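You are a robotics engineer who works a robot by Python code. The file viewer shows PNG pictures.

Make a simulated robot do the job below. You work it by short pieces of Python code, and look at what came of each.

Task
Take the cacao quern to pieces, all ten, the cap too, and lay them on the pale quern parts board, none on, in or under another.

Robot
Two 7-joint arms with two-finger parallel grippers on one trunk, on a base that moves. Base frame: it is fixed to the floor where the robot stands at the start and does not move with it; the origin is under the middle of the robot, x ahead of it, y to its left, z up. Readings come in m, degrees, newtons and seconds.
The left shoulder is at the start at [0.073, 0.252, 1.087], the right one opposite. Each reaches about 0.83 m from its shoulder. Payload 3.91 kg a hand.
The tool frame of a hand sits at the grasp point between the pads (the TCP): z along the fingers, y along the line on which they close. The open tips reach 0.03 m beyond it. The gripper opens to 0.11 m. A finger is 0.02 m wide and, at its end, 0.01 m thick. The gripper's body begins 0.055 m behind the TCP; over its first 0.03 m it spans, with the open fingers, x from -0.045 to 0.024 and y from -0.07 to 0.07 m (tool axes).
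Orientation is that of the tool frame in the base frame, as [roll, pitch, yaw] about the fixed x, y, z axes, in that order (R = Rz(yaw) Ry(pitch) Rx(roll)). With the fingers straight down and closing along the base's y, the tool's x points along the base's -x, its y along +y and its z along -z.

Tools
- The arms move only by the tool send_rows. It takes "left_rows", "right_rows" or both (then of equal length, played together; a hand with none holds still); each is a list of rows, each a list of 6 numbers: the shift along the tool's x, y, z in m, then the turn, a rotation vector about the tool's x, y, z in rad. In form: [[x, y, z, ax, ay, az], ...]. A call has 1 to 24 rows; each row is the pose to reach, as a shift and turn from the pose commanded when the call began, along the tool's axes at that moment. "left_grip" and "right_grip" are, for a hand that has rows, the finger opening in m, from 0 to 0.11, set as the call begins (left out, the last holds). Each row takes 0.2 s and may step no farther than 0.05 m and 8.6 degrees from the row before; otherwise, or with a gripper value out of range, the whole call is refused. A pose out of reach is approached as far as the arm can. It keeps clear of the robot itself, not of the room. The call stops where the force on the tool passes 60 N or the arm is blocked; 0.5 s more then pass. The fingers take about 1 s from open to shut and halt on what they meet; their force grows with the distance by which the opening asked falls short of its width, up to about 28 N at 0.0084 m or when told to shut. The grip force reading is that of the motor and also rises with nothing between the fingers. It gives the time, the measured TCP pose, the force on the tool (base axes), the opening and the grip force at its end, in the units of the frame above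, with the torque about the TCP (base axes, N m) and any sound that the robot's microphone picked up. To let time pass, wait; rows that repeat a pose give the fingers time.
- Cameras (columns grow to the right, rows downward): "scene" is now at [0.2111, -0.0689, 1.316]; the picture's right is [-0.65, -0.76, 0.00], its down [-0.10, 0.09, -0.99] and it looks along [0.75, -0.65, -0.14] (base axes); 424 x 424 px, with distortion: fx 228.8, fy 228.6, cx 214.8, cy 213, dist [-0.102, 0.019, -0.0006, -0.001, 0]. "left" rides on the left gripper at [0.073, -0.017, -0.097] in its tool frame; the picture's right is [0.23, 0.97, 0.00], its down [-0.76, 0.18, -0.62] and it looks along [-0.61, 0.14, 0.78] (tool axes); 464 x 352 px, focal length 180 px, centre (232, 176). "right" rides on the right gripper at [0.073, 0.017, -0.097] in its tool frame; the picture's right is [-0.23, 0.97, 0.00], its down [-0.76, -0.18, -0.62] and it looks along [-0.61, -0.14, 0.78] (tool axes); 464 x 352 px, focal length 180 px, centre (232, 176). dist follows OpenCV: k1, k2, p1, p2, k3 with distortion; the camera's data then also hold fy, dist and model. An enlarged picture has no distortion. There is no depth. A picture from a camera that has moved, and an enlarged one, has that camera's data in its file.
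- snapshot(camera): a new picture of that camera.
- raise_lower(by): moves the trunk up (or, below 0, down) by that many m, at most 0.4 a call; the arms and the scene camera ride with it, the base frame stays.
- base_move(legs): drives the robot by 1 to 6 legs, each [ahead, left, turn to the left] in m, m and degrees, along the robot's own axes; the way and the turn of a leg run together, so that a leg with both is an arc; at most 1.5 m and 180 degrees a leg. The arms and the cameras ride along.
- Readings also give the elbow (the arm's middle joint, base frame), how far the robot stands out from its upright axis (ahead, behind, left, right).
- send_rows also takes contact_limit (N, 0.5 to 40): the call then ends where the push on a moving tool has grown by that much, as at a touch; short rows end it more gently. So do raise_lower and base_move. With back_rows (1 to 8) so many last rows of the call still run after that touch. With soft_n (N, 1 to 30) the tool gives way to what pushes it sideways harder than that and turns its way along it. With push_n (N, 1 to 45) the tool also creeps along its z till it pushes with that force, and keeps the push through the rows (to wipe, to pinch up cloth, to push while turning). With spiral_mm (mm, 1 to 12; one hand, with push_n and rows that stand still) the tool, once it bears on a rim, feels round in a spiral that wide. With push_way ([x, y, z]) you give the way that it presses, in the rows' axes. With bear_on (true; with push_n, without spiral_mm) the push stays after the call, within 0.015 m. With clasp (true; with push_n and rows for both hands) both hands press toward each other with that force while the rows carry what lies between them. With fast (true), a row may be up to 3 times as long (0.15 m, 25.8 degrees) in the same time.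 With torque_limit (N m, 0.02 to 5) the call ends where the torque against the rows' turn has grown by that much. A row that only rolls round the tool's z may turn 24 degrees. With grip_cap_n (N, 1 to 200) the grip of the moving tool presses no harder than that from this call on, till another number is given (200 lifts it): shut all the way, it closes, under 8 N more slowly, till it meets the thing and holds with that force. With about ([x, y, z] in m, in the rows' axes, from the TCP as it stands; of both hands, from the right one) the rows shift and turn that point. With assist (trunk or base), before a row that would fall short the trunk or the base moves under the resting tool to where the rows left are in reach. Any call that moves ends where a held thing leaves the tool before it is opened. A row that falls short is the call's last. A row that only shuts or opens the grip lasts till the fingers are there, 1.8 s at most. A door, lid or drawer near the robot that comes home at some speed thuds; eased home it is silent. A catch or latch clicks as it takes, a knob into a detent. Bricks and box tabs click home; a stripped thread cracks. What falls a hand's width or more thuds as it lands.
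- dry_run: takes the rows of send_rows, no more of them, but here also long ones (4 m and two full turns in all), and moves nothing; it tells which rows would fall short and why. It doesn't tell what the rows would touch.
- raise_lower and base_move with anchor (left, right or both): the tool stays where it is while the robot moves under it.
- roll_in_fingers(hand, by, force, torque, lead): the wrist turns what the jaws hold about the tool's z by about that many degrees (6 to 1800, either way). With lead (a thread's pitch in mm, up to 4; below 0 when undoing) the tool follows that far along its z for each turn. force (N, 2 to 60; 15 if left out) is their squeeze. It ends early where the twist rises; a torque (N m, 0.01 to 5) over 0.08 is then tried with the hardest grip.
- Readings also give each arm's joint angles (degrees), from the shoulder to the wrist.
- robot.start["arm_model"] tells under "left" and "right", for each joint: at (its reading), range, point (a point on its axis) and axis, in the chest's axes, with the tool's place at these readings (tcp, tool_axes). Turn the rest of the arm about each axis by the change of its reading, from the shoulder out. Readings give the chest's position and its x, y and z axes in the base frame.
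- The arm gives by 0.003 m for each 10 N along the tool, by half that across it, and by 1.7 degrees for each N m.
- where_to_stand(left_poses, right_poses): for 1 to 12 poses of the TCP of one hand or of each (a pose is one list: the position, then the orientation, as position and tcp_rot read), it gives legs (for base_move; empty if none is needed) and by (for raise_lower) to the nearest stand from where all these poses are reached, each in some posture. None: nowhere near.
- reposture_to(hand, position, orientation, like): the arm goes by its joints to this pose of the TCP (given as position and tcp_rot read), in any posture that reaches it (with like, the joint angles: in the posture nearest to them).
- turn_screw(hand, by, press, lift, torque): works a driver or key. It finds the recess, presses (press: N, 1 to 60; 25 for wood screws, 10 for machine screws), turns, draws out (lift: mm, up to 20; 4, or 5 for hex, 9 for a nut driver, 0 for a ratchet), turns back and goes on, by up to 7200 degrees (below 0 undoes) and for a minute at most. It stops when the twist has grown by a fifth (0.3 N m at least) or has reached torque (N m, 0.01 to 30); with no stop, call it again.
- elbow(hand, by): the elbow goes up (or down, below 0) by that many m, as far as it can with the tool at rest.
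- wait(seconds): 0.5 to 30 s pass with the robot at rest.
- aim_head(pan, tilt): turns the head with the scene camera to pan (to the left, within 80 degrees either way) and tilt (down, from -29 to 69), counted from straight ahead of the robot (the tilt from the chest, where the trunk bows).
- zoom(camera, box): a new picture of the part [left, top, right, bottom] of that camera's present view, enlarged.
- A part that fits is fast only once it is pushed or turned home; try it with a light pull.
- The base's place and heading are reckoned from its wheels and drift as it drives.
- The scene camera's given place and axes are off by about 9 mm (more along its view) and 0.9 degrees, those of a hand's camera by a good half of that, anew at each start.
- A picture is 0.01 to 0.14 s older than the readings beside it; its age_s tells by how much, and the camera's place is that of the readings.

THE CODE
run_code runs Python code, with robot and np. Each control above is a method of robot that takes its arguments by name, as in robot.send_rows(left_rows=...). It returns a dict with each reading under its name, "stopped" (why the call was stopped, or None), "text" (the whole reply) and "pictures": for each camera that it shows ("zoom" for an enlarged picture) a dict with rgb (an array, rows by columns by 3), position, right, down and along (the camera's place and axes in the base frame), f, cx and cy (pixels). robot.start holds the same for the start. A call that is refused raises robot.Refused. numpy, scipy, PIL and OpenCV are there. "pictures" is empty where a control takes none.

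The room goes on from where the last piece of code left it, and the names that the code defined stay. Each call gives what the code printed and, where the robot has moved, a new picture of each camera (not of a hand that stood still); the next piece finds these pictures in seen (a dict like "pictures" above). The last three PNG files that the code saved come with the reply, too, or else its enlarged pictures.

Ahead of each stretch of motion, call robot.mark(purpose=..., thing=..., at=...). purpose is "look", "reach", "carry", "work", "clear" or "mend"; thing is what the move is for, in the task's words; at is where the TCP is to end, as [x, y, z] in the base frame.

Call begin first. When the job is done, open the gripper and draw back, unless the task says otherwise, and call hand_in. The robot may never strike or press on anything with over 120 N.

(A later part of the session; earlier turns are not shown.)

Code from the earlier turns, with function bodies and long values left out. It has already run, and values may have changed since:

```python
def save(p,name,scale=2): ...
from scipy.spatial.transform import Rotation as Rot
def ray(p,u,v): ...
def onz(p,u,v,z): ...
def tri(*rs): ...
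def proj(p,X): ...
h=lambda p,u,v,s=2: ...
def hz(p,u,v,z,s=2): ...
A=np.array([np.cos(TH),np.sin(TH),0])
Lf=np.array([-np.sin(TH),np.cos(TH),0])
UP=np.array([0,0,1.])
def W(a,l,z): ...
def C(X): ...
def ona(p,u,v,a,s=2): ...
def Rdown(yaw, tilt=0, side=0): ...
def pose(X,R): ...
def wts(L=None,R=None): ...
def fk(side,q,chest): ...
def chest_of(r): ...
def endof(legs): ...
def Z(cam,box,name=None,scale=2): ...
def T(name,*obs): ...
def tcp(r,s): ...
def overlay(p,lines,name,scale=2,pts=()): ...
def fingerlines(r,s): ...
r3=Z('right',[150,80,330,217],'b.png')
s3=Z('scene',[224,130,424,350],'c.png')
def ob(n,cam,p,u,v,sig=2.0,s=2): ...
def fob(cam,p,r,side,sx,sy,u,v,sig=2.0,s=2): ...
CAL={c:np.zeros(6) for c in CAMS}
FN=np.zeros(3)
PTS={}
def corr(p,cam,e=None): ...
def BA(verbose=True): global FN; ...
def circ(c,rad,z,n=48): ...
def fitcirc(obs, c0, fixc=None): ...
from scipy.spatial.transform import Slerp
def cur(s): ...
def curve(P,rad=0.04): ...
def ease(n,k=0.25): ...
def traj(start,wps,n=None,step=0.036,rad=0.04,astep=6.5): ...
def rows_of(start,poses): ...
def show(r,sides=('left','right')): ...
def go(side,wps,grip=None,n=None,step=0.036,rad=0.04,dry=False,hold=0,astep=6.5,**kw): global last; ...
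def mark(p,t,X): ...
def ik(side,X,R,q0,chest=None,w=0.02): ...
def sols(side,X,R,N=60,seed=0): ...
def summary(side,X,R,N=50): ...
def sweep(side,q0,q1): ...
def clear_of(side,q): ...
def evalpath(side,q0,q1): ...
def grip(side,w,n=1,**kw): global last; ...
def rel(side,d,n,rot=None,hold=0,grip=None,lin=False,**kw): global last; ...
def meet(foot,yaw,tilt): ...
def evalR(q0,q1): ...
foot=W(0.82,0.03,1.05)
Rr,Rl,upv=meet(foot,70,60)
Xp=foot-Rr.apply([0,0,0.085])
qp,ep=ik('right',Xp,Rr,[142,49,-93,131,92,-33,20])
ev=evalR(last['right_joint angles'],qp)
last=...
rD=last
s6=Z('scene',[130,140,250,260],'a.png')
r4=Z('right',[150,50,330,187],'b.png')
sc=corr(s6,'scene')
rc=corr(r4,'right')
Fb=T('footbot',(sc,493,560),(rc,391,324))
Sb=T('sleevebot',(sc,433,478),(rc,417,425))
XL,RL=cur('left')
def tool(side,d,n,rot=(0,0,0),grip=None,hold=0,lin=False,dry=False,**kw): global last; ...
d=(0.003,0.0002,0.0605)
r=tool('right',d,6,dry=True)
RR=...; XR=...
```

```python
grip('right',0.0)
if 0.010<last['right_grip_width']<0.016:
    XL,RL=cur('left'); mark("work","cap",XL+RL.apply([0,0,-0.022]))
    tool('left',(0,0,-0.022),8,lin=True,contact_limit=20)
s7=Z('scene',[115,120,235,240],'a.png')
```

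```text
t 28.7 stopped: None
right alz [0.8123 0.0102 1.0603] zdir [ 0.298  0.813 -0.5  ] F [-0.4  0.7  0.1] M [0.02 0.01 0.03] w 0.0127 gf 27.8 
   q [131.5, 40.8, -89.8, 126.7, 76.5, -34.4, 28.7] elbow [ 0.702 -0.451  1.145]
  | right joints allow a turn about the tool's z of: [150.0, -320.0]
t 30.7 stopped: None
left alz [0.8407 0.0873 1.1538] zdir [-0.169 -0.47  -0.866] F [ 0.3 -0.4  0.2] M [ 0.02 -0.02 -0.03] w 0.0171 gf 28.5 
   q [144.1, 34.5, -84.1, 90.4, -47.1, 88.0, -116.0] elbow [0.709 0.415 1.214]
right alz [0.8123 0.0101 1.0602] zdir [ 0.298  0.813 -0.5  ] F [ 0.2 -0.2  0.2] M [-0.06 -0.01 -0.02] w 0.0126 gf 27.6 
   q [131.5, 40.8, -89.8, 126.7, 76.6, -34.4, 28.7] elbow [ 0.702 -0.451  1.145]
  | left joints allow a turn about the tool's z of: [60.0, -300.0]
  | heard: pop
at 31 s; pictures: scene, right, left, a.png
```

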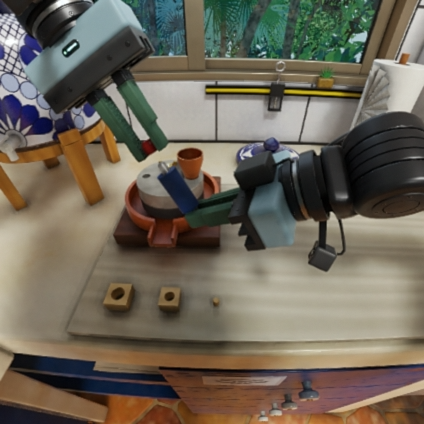

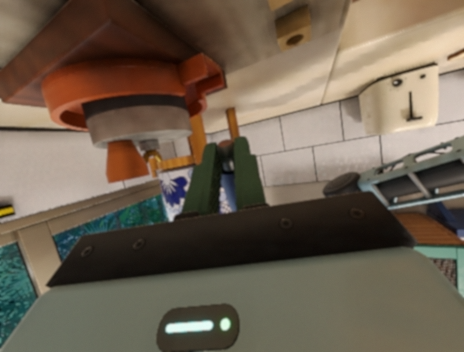

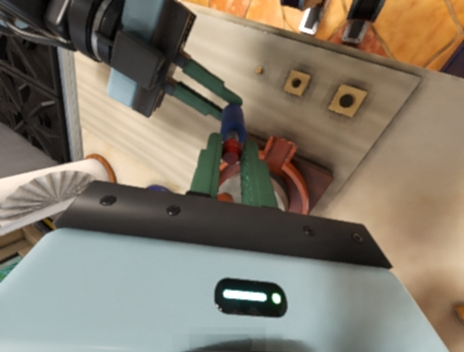

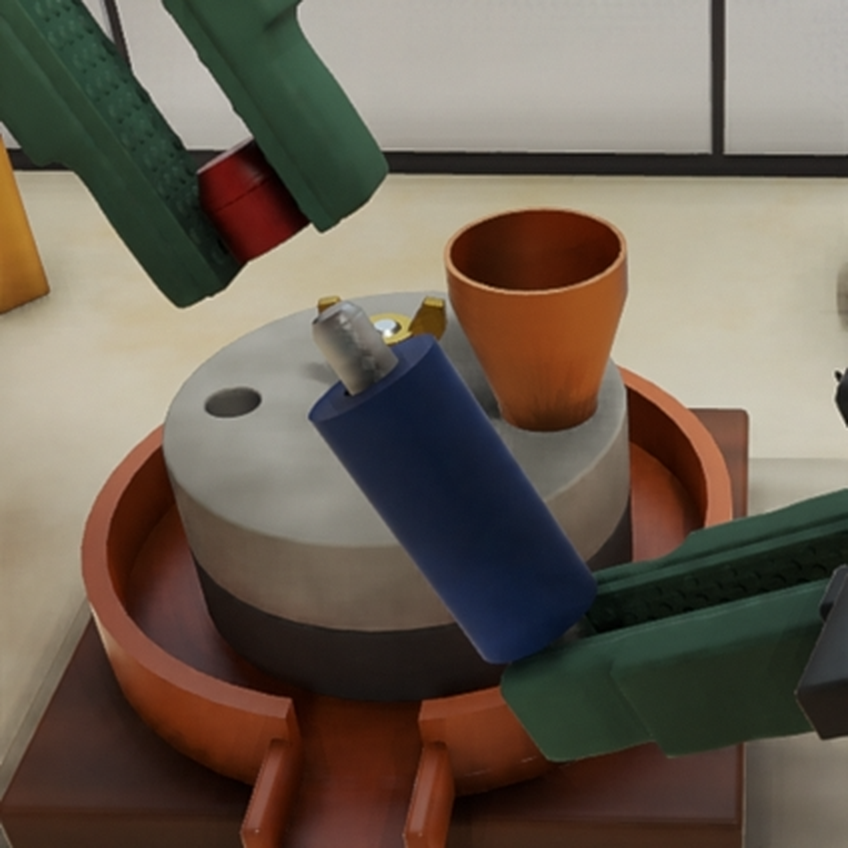

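```python
ZB=0.9125
sc3=corr(s3,'scene'); rc3=corr(r3,'right')
print('back edge',C(hz(sc3,30,210,ZB)),C(hz(sc3,745,218,ZB)),'front',C(hz(sc3,0,768,ZB)),C(hz(sc3,847,790,ZB)),'FR',C(hz(rc3,156,173,ZB)),'right edge',C(hz(rc3,333,688,ZB)))
XL,RL=cur('left'); Pc=np.array([0.832,0.192])
Xd=W(*Pc,ZB+0.03+0.008)
wp=[(W(0.838,0.17,1.15),Rdown(0)),(W(*Pc,1.06),Rdown(0)),(Xd,Rdown(0))]
r=go('left',wp,dry=True,rad=0.05)
if 'every row' in r['text']:
    mark("carry","cap",Xd-UP*0.008)
    go('left',wp,rad=0.05)
    rel('left',(0,0,-0.014),5,lin=True,contact_limit=2.5)
```

```text
back edge [ 1.0804 -0.0174  0.9125] [ 1.0509 -0.5228  0.9125] front [0.7056 0.0085 0.9125] [ 0.6926 -0.3075  0.9125] FR [ 0.6831 -0.5302  0.9125] right edge [ 1.0569 -0.5531  0.9125]
13 every row is in reach
t 33.7 stopped: None
left alz [0.8317 0.1932 0.9515] zdir [ 0.003  0.003 -1.   ] F [-0.3  0.9 -0.1] M [ 0.03  0.01 -0.02] w 0.0171 gf 28.0 
   q [137.8, 45.1, -102.5, 114.5, -79.1, 85.2, -112.1] elbow [0.69  0.464 1.164]
  | left joints allow a turn about the tool's z of: [60.0, -290.0]
t 35.2 stopped: stopped in row 5 (left hand): the force on the tool changed by as much as was asked; the commanded pose now lies on the row's line, as far along as the tool got
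left alz [0.831  0.1944 0.9419] zdir [ 0.003  0.003 -1.   ] F [0.2 0.1 0. ] M [-0.02  0.01  0.  ] w 0.0171 gf 28.4 
   q [136.6, 45.3, -102.8, 114.8, -80.3, 84.4, -111.9] elbow [0.689 0.463 1.158]
  | left joints allow a turn about the tool's z of: [60.0, -290.0]
  | stopped in row 5 (left hand): the force on the tool changed by as much as was asked; the commanded pose now lies on the row's line, as far along as the tool got
at 35 s; pictures: scene, left
```

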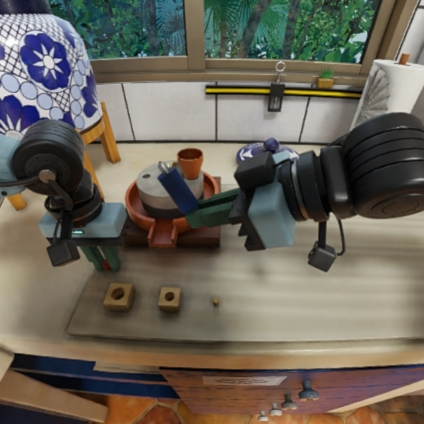

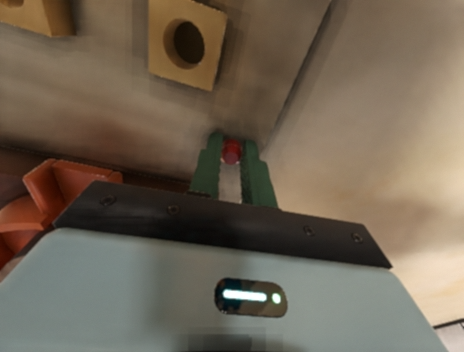

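```python
ZB=0.9115
XL,RL=cur('left')
mark("clear","cap",XL+UP*0.05)
grip('left',0.043)
X1,R1=tcp(rD,'left'); Xpre=X1+R1.apply([0.0007,-0.001,-0.02])
mark("reach","handle sleeve",Xpre)
wp=[(W(*Pc,1.06),Rdown(0)),(W(0.84,0.165,1.17),Slerp([0,1],Rot.concatenate([Rdown(0),R1]))(0.5)),(Xpre+R1.apply([0,0,-0.02]),R1),(Xpre,R1)]
r=go('left',wp,dry=True,rad=0.04)
if 'every row' in r['text']: go('left',wp,rad=0.04)
l6=Z('left',[172,90,292,181],'b.png'); s8=Z('scene',[115,120,235,240],'a.png')
```

```text
t 35.9 stopped: None
left alz [0.831  0.1944 0.9419] zdir [ 0.002  0.003 -1.   ] F [-0.3  0.3 -0.4] M [-0.01 -0.01 -0.02] w 0.0429 gf 0.2 
   q [136.7, 45.3, -102.8, 114.8, -80.3, 84.4, -111.9] elbow [0.69  0.464 1.158]
  | left joints allow a turn about the tool's z of: [60.0, -290.0]
12 every row is in reach
t 38.6 stopped: None
left alz [0.838  0.0849 1.1531] zdir [-0.166 -0.474 -0.865] F [-0.5 -0.5  1. ] M [-0.02 -0.01  0.04] w 0.0432 gf 0.1 
   q [144.0, 34.8, -84.6, 91.3, -47.2, 87.0, -115.3] elbow [0.71  0.415 1.215]
  | left joints allow a turn about the tool's z of: [60.0, -300.0]
at 39 s; pictures: scene, left, b.png, a.png
```

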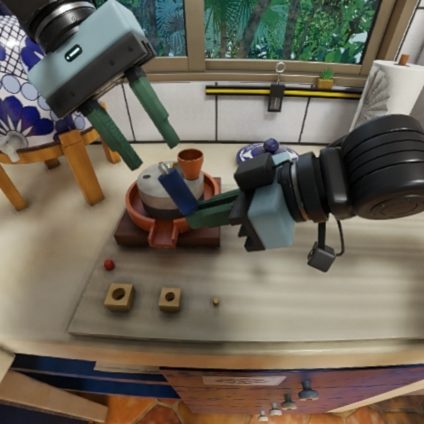

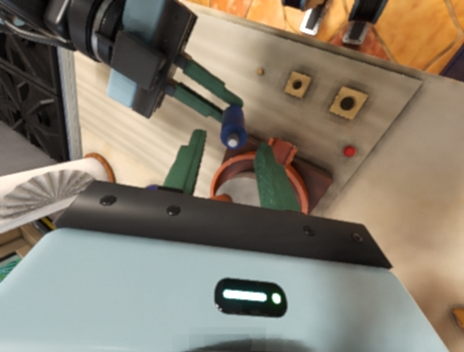

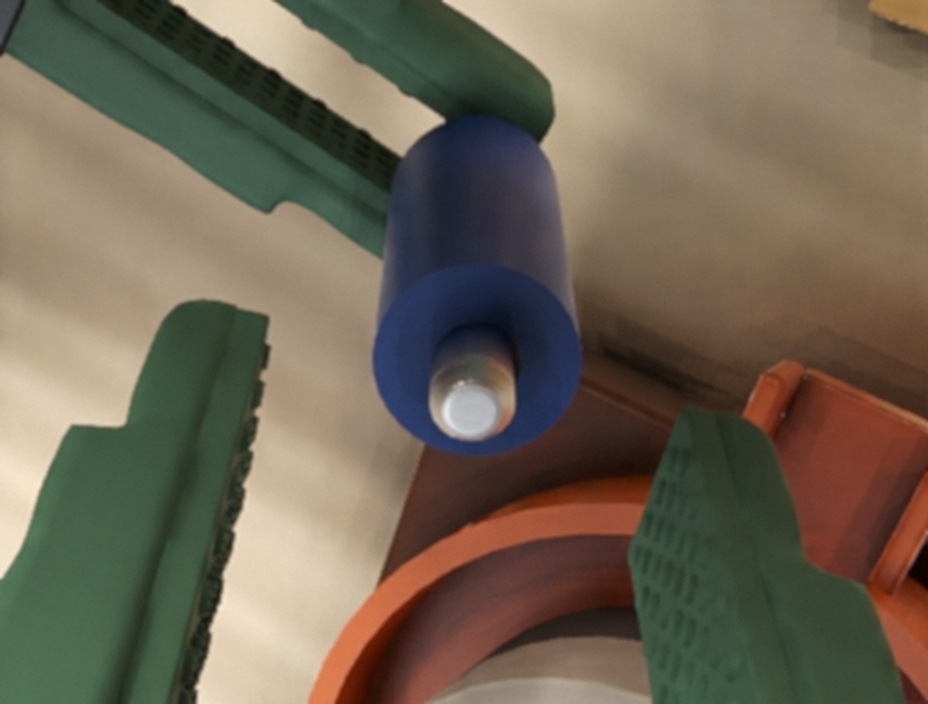

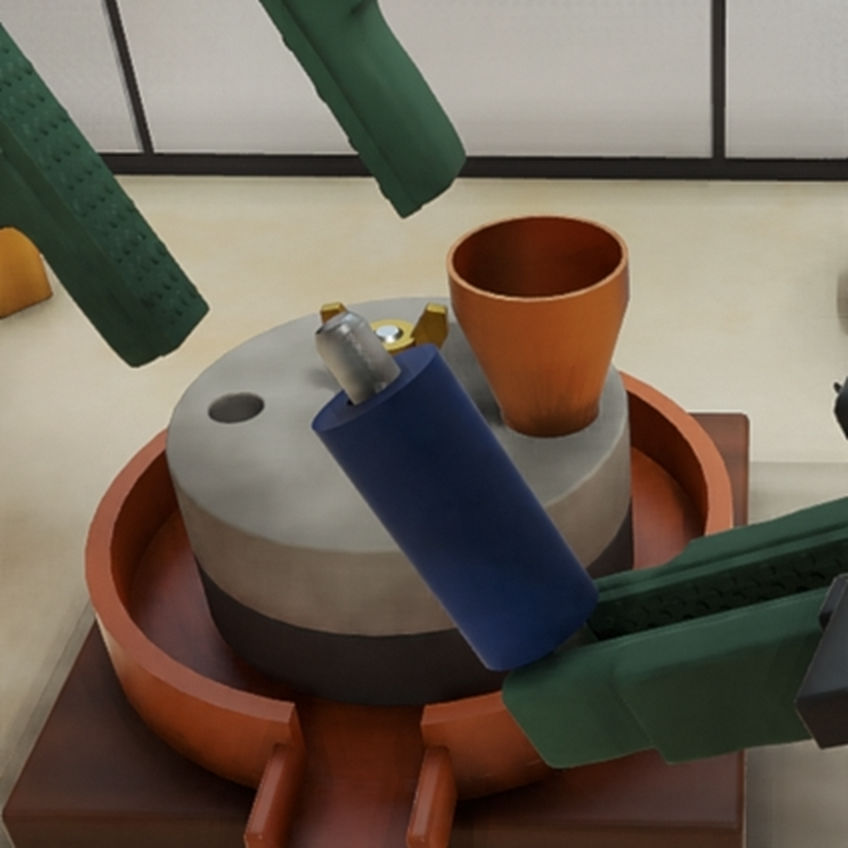

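```python
sc=corr(s8,'scene'); lc=corr(l6,'left')
Pt=T('pegtop',(sc,335,321),(lc,471,411)); St=T('sleevetop',(sc,375,388),(lc,478,358))
XL,RL=cur('left'); a_=RL.inv().apply(Pt-XL); b_=RL.inv().apply(St-XL); print(a_,b_)
d=np.array([b_[0],b_[1],b_[2]+0.025-0.03])
if abs(d[0])<0.004 and abs(d[1])<0.004:
    mark("reach","handle sleeve",XL+RL.apply(d))
    tool('left',d,5); grip('left',0.0)
```

```text
pegtop [0.834  0.0675 1.1168] [1.2 1.2]
sleevetop [0.8312 0.0621 1.1051] [1.2 1.2]
[-0.0028  0.002   0.0403] [-0.0022  0.0029  0.0534]
t 39.9 stopped: None
left alz [0.8329 0.0643 1.1093] zdir [-0.167 -0.474 -0.865] F [-0.1 -0.6  0.6] M [ 0.03  0.03 -0.03] w 0.0432 gf 0.0 
   q [139.9, 34.4, -85.7, 97.0, -50.9, 80.9, -113.0] elbow [0.715 0.414 1.196]
right alz [0.8125 0.0101 1.0601] zdir [ 0.298  0.813 -0.5  ] F [-0.7 -0.5  0.9] M [0.   0.   0.01] w 0.0126 gf 27.9 
   q [132.5, 40.8, -91.5, 126.7, 76.2, -33.2, 29.2] elbow [ 0.703 -0.447  1.15 ]
  | left joints allow a turn about the tool's z of: [70.0, -310.0]
t 40.5 stopped: None
left alz [0.8328 0.0643 1.1096] zdir [-0.166 -0.474 -0.865] F [ 0.5 -0.5  0.5] M [-0.04 -0.    0.04] w 0.0254 gf 28.3 
   q [139.9, 34.4, -85.7, 96.9, -51.0, 80.9, -113.0] elbow [0.715 0.414 1.196]
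  | left joints allow a turn about the tool's z of: [70.0, -310.0]
at 41 s; pictures: scene, left
```

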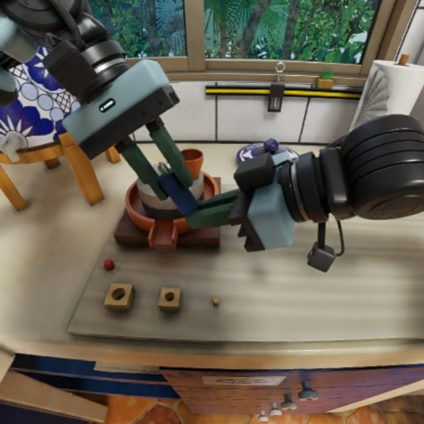

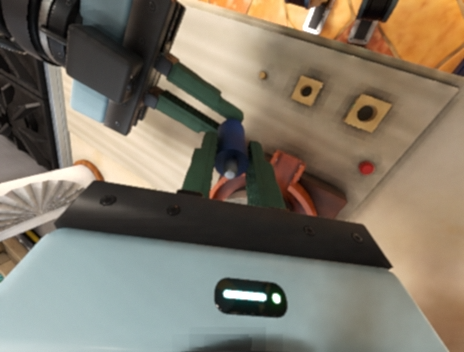

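```python
XL,RL=cur('left'); mark("work","handle sleeve",XL+RL.apply([0,0,-0.083]))
tool('left',(0,0,-0.083),8,lin=True,contact_limit=10)
s9=Z('scene',[100,90,240,230],'a.png')
```

```text
t 44.4 stopped: None
left alz [0.8466 0.1034 1.1815] zdir [-0.167 -0.474 -0.865] F [-0.1  0.4 -0.6] M [ 0.03 -0.    0.01] w 0.0253 gf 28.1 
   q [145.2, 34.6, -82.5, 86.2, -46.2, 92.4, -116.8] elbow [0.702 0.414 1.219]
right alz [0.8125 0.0101 1.0601] zdir [ 0.298  0.813 -0.5  ] F [-0.6  0.  -0.6] M [-0.01 -0.01 -0.01] w 0.0126 gf 27.9 
   q [132.6, 40.8, -91.4, 126.7, 76.3, -33.3, 29.2] elbow [ 0.701 -0.45   1.151]
  | left joints allow a turn about the tool's z of: [60.0, -300.0]
at 44 s; pictures: scene, left, a.png
```

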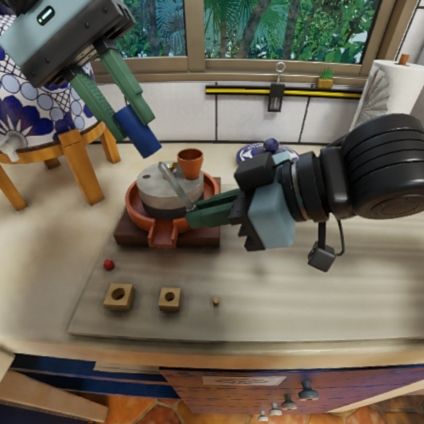

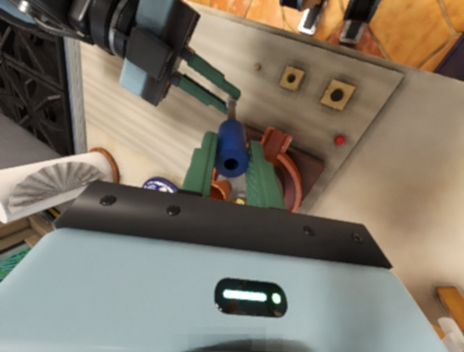

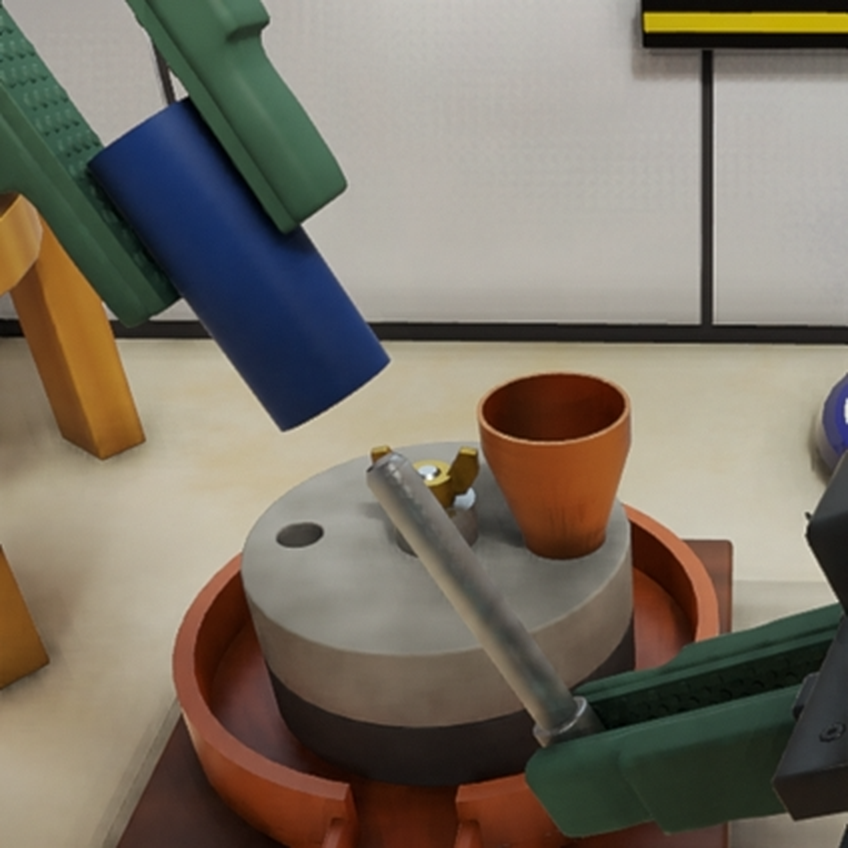

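```python
Pp=np.array([0.90,-0.465])
Xd=W(*Pp,ZB+0.0305+0.008)
wp=[(W(0.83,-0.2,1.07),Rdown(40,28)),(W(0.895,-0.44,1.03),Rdown(0,0)),(Xd,Rdown(0,-1))]
r=go('right',wp,dry=True,rad=0.06)
if 'every row' in r['text']:
    mark("carry","handle peg",Xd-UP*0.008)
    go('right',wp,rad=0.06)
    rel('right',(0,0,-0.015),5,lin=True,contact_limit=2.5)
```

```text
21 every row is in reach
t 48.9 stopped: None
right alz [ 0.9015 -0.4652  0.949 ] zdir [-0.016  0.002 -1.   ] F [ 0.2  0.1 -0.7] M [-0.01  0.    0.02] w 0.0126 gf 28.1 
   q [139.0, 63.5, -108.9, 84.5, 98.7, -89.7, 19.2] elbow [ 0.605 -0.537  1.142]
  | right joints allow a turn about the tool's z of: [150.0, -190.0]
t 50.1 stopped: stopped in row 4 (right hand): the force on the tool changed by as much as was asked; the commanded pose now lies on the row's line, as far along as the tool got
right alz [ 0.9013 -0.4644  0.9436] zdir [-0.014  0.002 -1.   ] F [ 0.1 -0.3 -0.5] M [ 0.01 -0.01 -0.03] w 0.0126 gf 28.5 
   q [138.3, 63.6, -108.8, 84.7, 98.4, -89.1, 19.3] elbow [ 0.602 -0.538  1.139]
  | right joints allow a turn about the tool's z of: [150.0, -190.0]
  | stopped in row 4 (right hand): the force on the tool changed by as much as was asked; the commanded pose now lies on the row's line, as far along as the tool got
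at 50 s; pictures: scene, right
```

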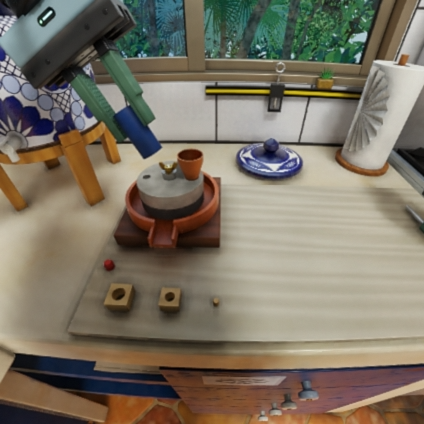

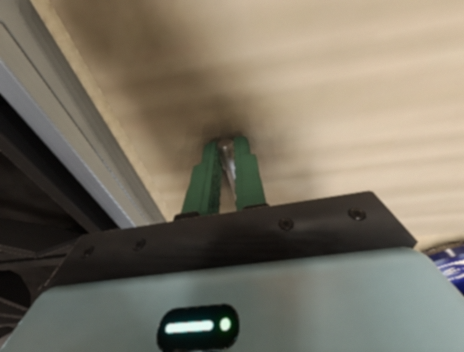

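```python
mark("clear","handle peg",cur('right')[0]+UP*0.05)
grip('right',0.021)
Z('right',[182,115,272,215],'a.png');
```

```text
t 50.7 stopped: None
right alz [ 0.901  -0.4656  0.9449] zdir [-0.014  0.002 -1.   ] F [-0.6  0.1  0.6] M [ 0.    0.01 -0.02] w 0.0206 gf 0.0 
   q [138.3, 63.7, -108.7, 84.7, 98.4, -89.2, 19.2] elbow [ 0.602 -0.541  1.137]
  | right joints allow a turn about the tool's z of: [150.0, -190.0]
at 51 s; pictures: scene, right, a.png
```

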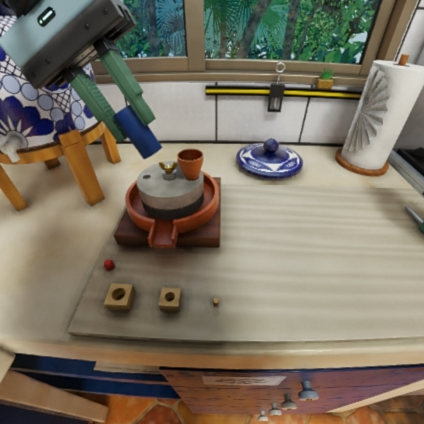

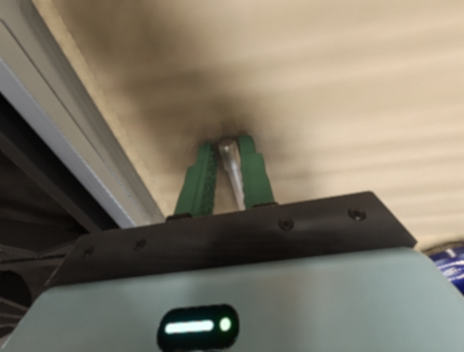

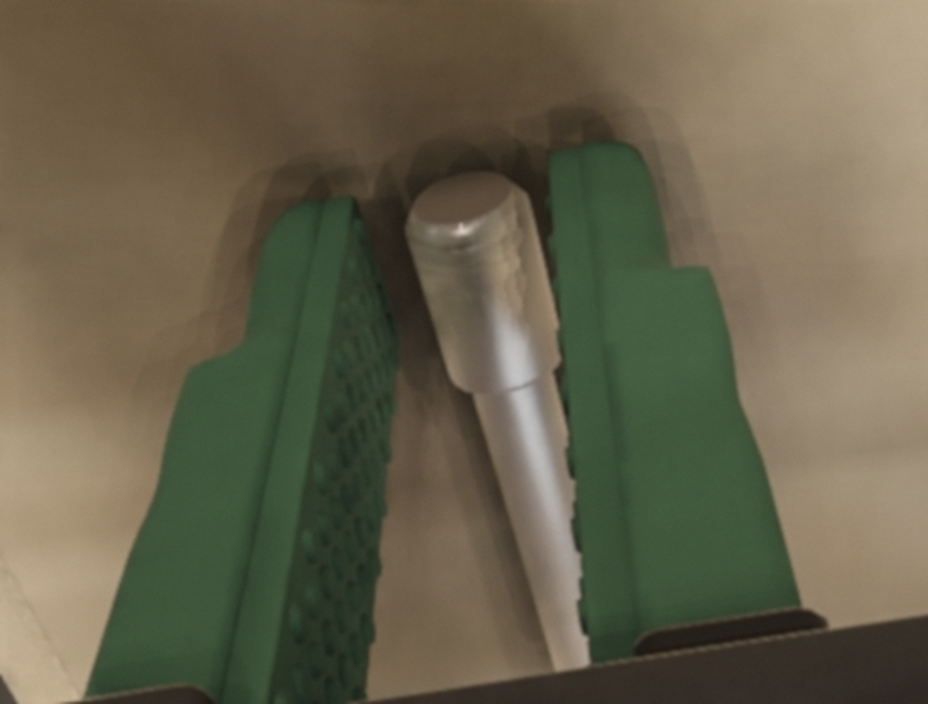

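```python
Ps=np.array([0.822,0.148])
Xd=W(*Ps,ZB+0.060+0.008)
wp=[(W(0.825,0.146,1.10),Rdown(0)),(Xd,Rdown(0))]
r=go('left',wp,dry=True,rad=0.05)
if 'every row' in r['text']:
    mark("carry","handle sleeve",Xd-UP*0.008)
    go('left',wp,rad=0.05)
    rel('left',(0,0,-0.015),5,lin=True,contact_limit=2.5)
Z('scene',[70,200,190,320],'a.png');
```

```text
10 every row is in reach
t 53.2 stopped: None
left alz [0.8209 0.1486 0.9803] zdir [-0.    -0.002 -1.   ] F [-1.  -0.1 -0.3] M [0.01 0.01 0.  ] w 0.0253 gf 28.1 
   q [140.3, 38.5, -101.1, 113.6, -74.8, 85.4, -106.8] elbow [0.706 0.434 1.187]
  | left joints allow a turn about the tool's z of: [60.0, -290.0]
t 54.6 stopped: stopped in row 5 (left hand): the force on the tool changed by as much as was asked; the commanded pose now lies on the row's line, as far along as the tool got
left alz [0.8212 0.1475 0.9708] zdir [-0.    -0.002 -1.   ] F [-0.5  0.7  0.1] M [-0.   -0.01  0.  ] w 0.0253 gf 28.0 
   q [139.3, 38.5, -101.4, 113.8, -75.9, 84.7, -106.5] elbow [0.706 0.435 1.182]
  | left joints allow a turn about the tool's z of: [60.0, -290.0]
  | stopped in row 5 (left hand): the force on the tool changed by as much as was asked; the commanded pose now lies on the row's line, as far along as the tool got
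at 55 s; pictures: scene, left, a.png
```

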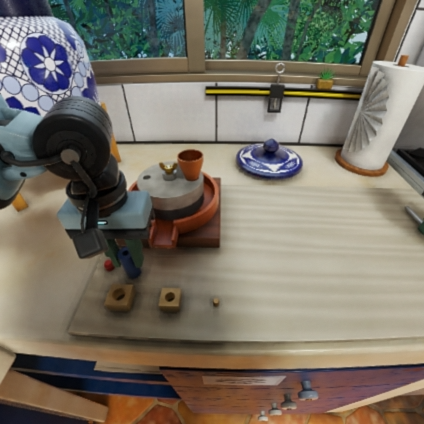

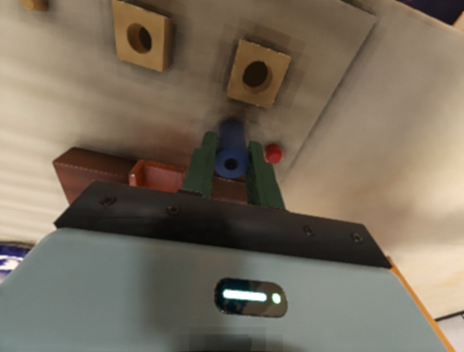

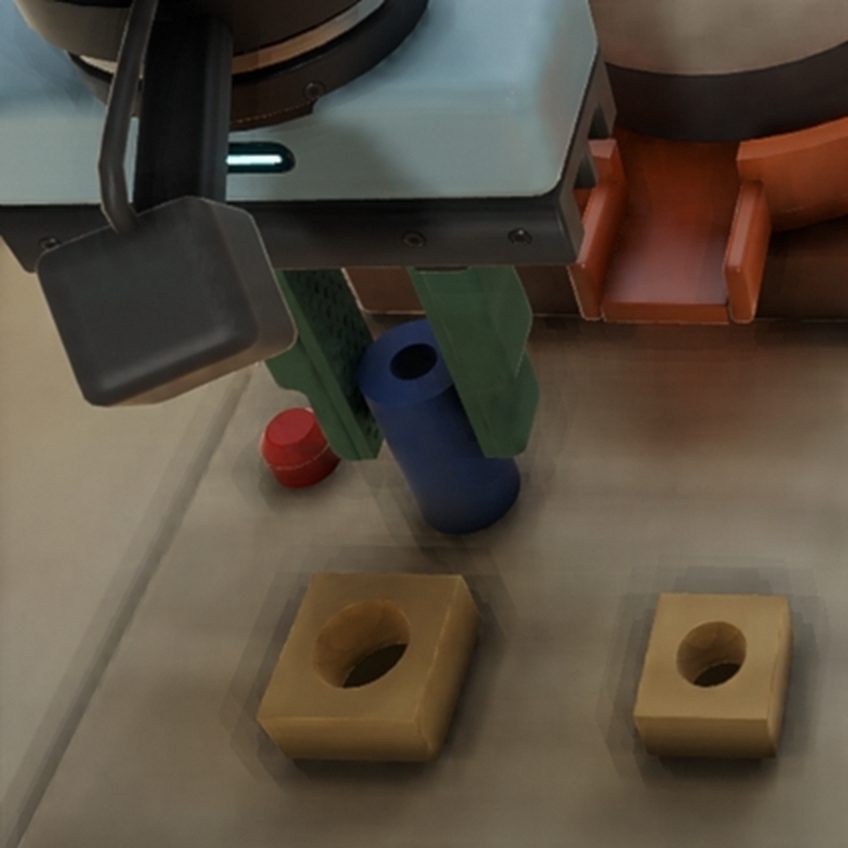

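```python
Xw=W(0.85,0.2,1.09)
mark("clear","handle sleeve",Xw)
grip('left',0.04)
go('left',[(W(*Ps,1.04),Rdown(0)),(Xw,Rdown(0))],rad=0.03)
HP=C(PTS['hopper']); print(HP)
Rh=Rdown(30,18); zt=Rh.apply([0,0,1])
Xh=W(HP[0],HP[1],HP[2]-0.005)-zt*0.017
Xpre=Xh+UP*0.04
wp=[(W(*Pp,1.04),Rdown(0)),(W(0.93,-0.08,1.125),Rh),(Xpre,Rh)]
r=go('right',wp,dry=True,rad=0.06)
if 'every row' in r['text']:
    mark("reach","hopper",Xpre)
    go('right',wp,rad=0.06,grip=0.068)
rE=last
r6=Z('right',[140,50,320,187],'b.png'); s10=Z('scene',[130,105,240,215],'a.png')
```

```text
t 55.2 stopped: None
left alz [0.8212 0.1475 0.9707] zdir [-0.    -0.002 -1.   ] F [-0.1  0.   0.3] M [ 0.01  0.01 -0.02] w 0.0401 gf 0.0 
   q [139.3, 38.5, -101.4, 113.8, -75.9, 84.7, -106.5] elbow [0.706 0.435 1.182]
  | left joints allow a turn about the tool's z of: [60.0, -290.0]
t 56.7 stopped: None
left alz [0.8507 0.2012 1.0893] zdir [-0.    -0.003 -1.   ] F [-0.5 -0.3 -0.4] M [0.01 0.01 0.  ] w 0.0401 gf 0.1 
   q [148.0, 42.0, -94.9, 101.3, -66.8, 99.3, -119.4] elbow [0.679 0.45  1.218]
  | left joints allow a turn about the tool's z of: [50.0, -300.0]
[0.9709 0.0469 1.0564]
21 every row is in reach
t 61.3 stopped: None
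right alz [0.9664 0.045  1.1061] zdir [ 0.269  0.149 -0.952] F [-0.1  0.9  0.6] M [-0.01  0.01 -0.01] w 0.0681 gf 0.1 
   q [143.8, 1.8, -93.7, 61.9, 103.1, -83.2, 30.9] elbow [ 0.745 -0.232  1.227]
  | right joints allow a turn about the tool's z of: [150.0, -200.0]
at 61 s; pictures: scene, right, left, b.png, a.png
```

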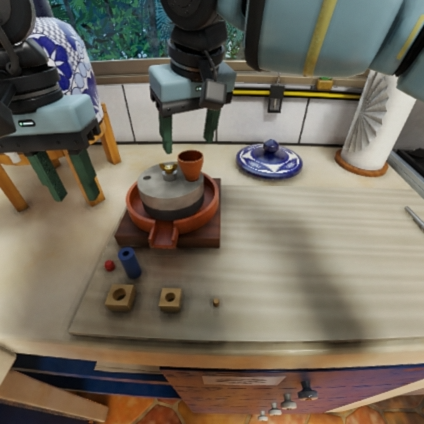

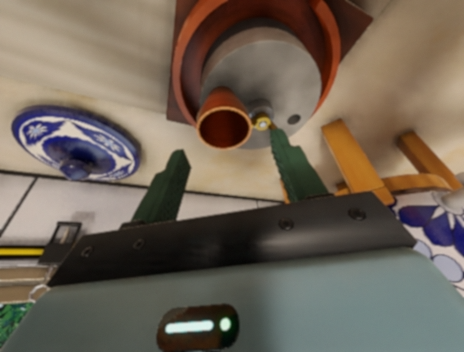

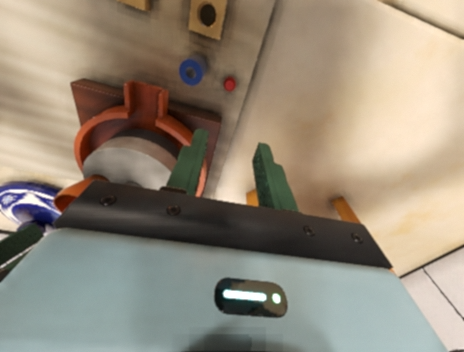

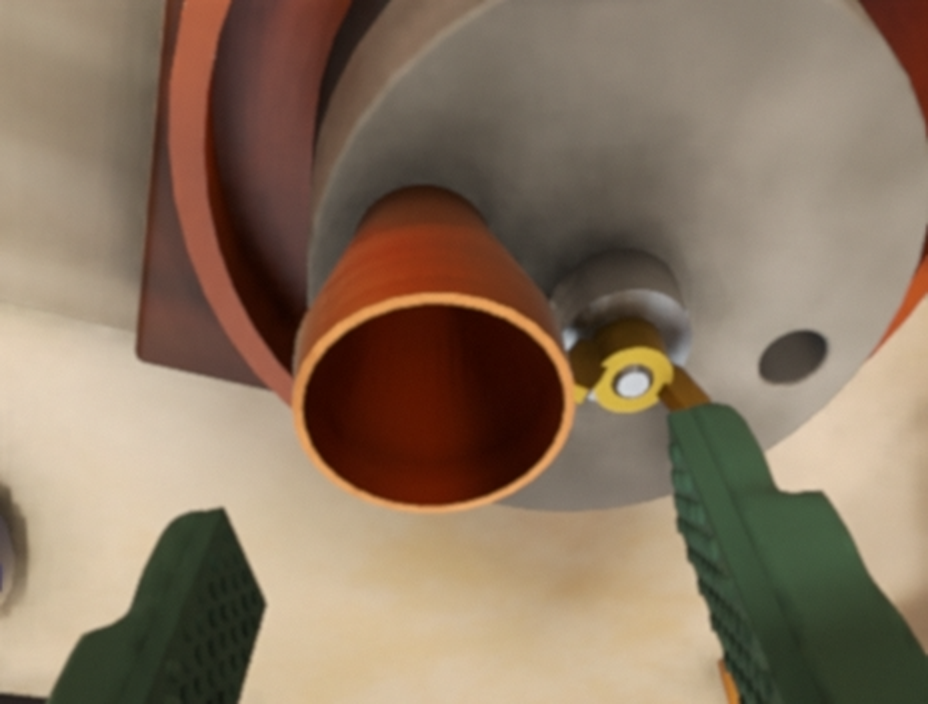

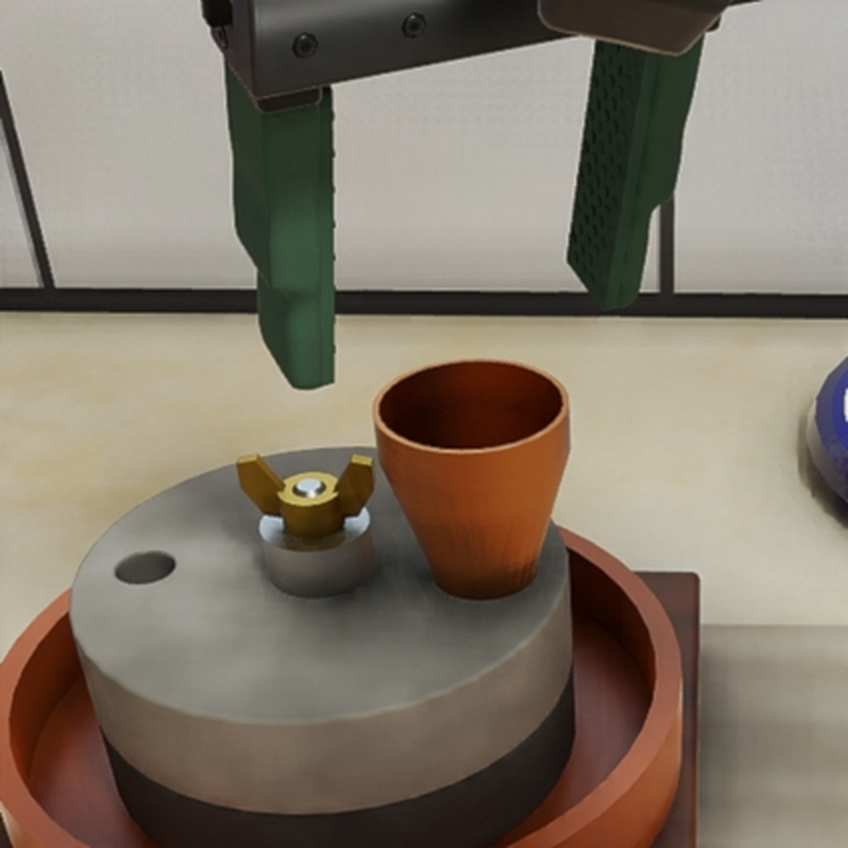

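```python
ob('spindle','right',r6,633,382); ob('spindle','scene',s10,309,486,4)
ob('hole','right',r6,793,357); ob('hole','scene',s10,145,567,4)
fob('right',r6,rE,'right',1,-1,222,508); fob('right',r6,rE,'right',-1,-1,267,604); fob('right',r6,rE,'right',1,1,667,414)
fob('scene',s10,rE,'right',1,1,334,383,4); fob('scene',s10,rE,'right',-1,-1,568,260,4)
BA(False); print(CAL, FN)
for n in ('spindle','hole','cap','gapR','baseFRbot','boardFL'): print(n,C(PTS[n]))
fh=fitcirc([('right',r6,[(293,405),(435,293),(576,405),(435,512),(335,325),(535,325),(335,484),(535,482)]),('scene',s10,[(373,408),(472,359),(570,402),(472,452),(400,440),(545,435)])],[.972,.046,1.056,.024]); print(fh)
print(C(cur('right')[0]),C(Xh))
```

```text
{'scene': array([-0.0051,  0.0018,  0.0107, -0.0061, -0.0062,  0.0177]), 'left': array([ 0.    ,  0.0026, -0.0079, -0.0009,  0.0053, -0.002 ]), 'right': array([ 0.0016,  0.0021, -0.0019,  0.0016,  0.0122, -0.004 ])} [-0.0002  0.0011 -0.0006]
spindle [0.9751 0.0901 1.0327]
hole [0.9769 0.1369 1.0075]
cap [0.9778 0.1369 1.0825]
gapR [0.8883 0.0778 0.9743]
baseFRbot [ 0.8734 -0.0036  0.9129]
boardFL [0.716  0.2279 0.9124]
(array([0.9734, 0.0471, 1.0557, 0.024 ]), np.float64(0.0011197536740877416))
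[0.9664 0.045  1.1061] [0.9664 0.0443 1.0676]
at 61 s; pictures: none, as the robot has not moved
```

```python
Xh=W(0.9734,0.0471,1.0507)-zt*0.017
mark("reach","hopper",Xh)
go('right',[(Xh,Rh)],n=4)
grip('right',0.0,grip_cap_n=16)
rH=last
if 0.04<last['right_grip_width']<0.052:
    mark("carry","hopper",Xh+UP*0.04)
    rel('right',(0,0,0.04),6,lin=True,contact_limit=8)
s11=Z('scene',[130,95,240,205],'a.png')
```

```text
t 62.6 stopped: None
right alz [0.9683 0.0436 1.067 ] zdir [ 0.266  0.154 -0.952] F [ 0.3 -0.2  0.8] M [-0.01  0.02  0.  ] w 0.0681 gf 0.1 
   q [141.5, 3.0, -96.4, 65.8, 102.0, -79.0, 32.4] elbow [ 0.749 -0.242  1.213]
  | right joints allow a turn about the tool's z of: [140.0, -200.0]
t 63.7 stopped: None
right alz [0.9679 0.0442 1.0672] zdir [ 0.268  0.154 -0.951] F [-0.3  0.  -0.2] M [0.   0.03 0.  ] w 0.0463 gf 10.6 
   q [141.5, 3.2, -96.3, 65.9, 101.9, -79.0, 32.4] elbow [ 0.748 -0.244  1.214]
  | right joints allow a turn about the tool's z of: [140.0, -200.0]
t 65.8 stopped: None
right alz [0.968  0.0439 1.1078] zdir [ 0.267  0.153 -0.952] F [ 0.8  0.2 -0.8] M [-0.    0.04  0.03] w 0.046 gf 16.3 
   q [143.9, 1.5, -93.5, 60.8, 103.4, -83.5, 29.7] elbow [ 0.743 -0.231  1.228]
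  | right joints allow a turn about the tool's z of: [150.0, -200.0]
at 66 s; pictures: scene, right, a.png
```

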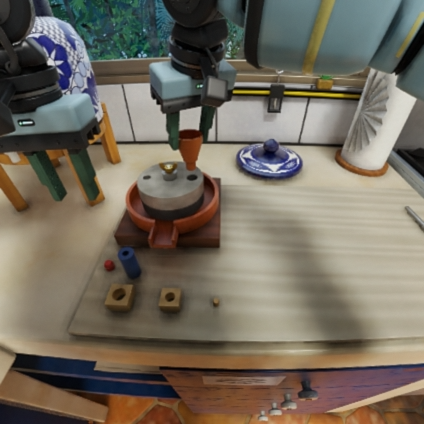

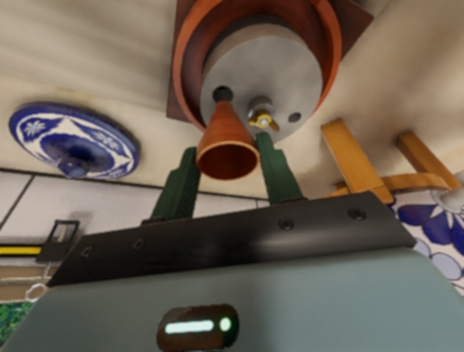

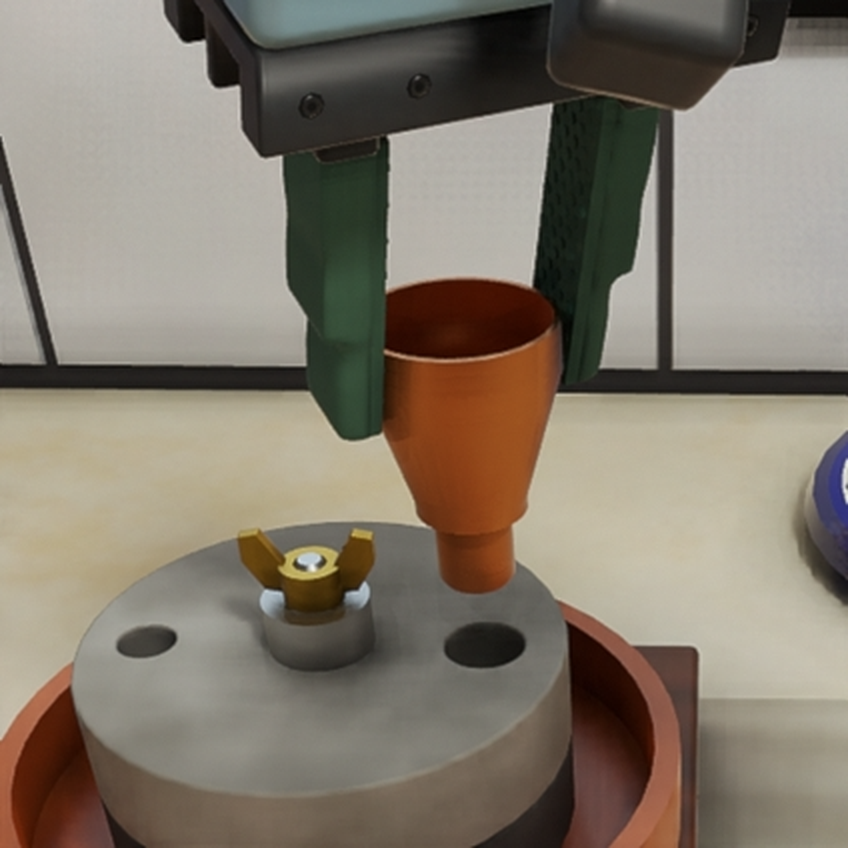

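```python
r7=Z('right',[165,80,305,186],'b.png')
XR,RR=cur('right'); dH=C(XR-tcp(rH,'right')[0]); c=np.array([0.9734,0.0471])+dH[:2]
lines=[circ(c,0.024,1.0557+dH[2]),circ(c,0.0135,1.0075+dH[2]),circ(c,0.0092,0.989+dH[2])]
overlay(corr(s11,'scene'),lines,'a.png'); overlay(corr(r7,'right'),lines,'b.png');
```

```text
at 66 s; pictures: a.png, b.png
```

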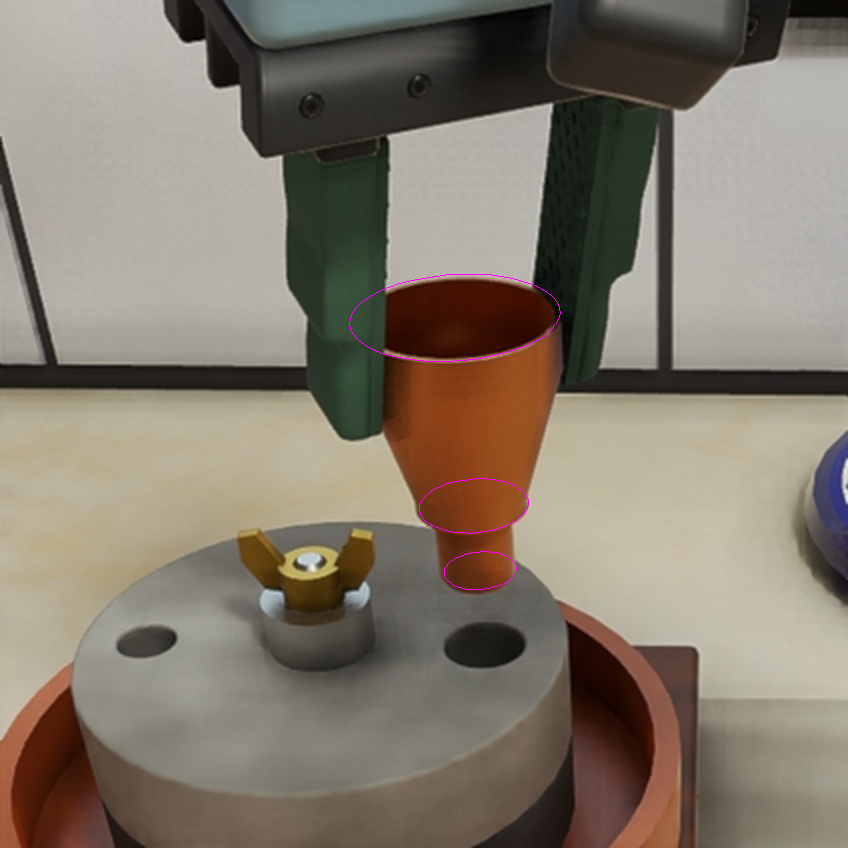

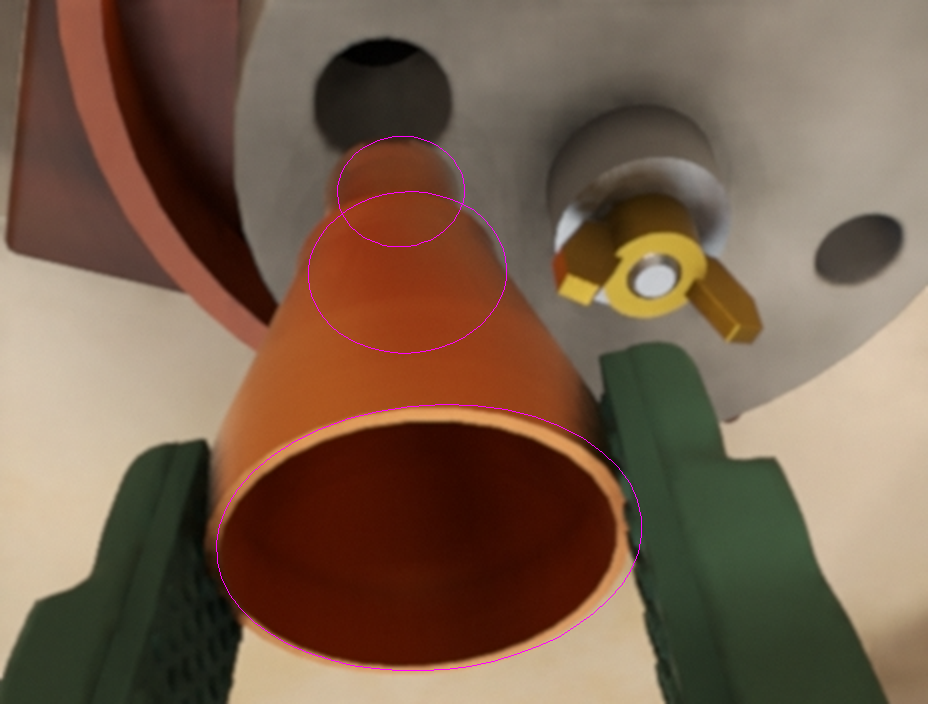

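```python
Ph=np.array([0.995,-0.365]); Rh2=Rdown(5,18)
Xd=W(*Ph,0)-Rh2.apply([0,0,0.017])*[1,1,0]+UP*(0.9915+0.008)
wp=[(W(0.97,-0.05,1.12),Rh),(Xd+UP*0.08,Rh2),(Xd,Rh2)]
r=go('right',wp,dry=True,rad=0.06)
if 'every row' in r['text']:
    mark("carry","hopper",Xd-UP*0.008)
    go('right',wp,rad=0.06)
    rel('right',(0,0,-0.015),6,lin=True,contact_limit=2.0)
Z('scene',[330,140,424,234],'a.png');
```

```text
17 every row is in reach
t 69.6 stopped: None
right alz [ 0.9917 -0.3663  0.9967] zdir [ 0.307  0.034 -0.951] F [ 0.2 -0.9 -0.2] M [ 0.01 -0.01  0.03] w 0.046 gf 16.1 
   q [138.8, 52.5, -103.9, 83.8, 93.7, -75.7, 25.4] elbow [ 0.656 -0.498  1.16 ]
  | right joints allow a turn about the tool's z of: [140.0, -190.0]
t 70.9 stopped: stopped in row 4 (right hand): the force on the tool changed by as much as was asked; the commanded pose now lies on the row's line, as far along as the tool got
right alz [ 0.9917 -0.3669  0.9915] zdir [ 0.307  0.034 -0.951] F [-0.5 -0.3  0.3] M [-0.02  0.04 -0.05] w 0.046 gf 15.8 
   q [138.1, 52.7, -103.8, 84.2, 93.2, -75.2, 25.7] elbow [ 0.653 -0.5    1.154]
  | right joints allow a turn about the tool's z of: [140.0, -190.0]
  | stopped in row 4 (right hand): the force on the tool changed by as much as was asked; the commanded pose now lies on the row's line, as far along as the tool got
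at 71 s; pictures: scene, right, a.png
```

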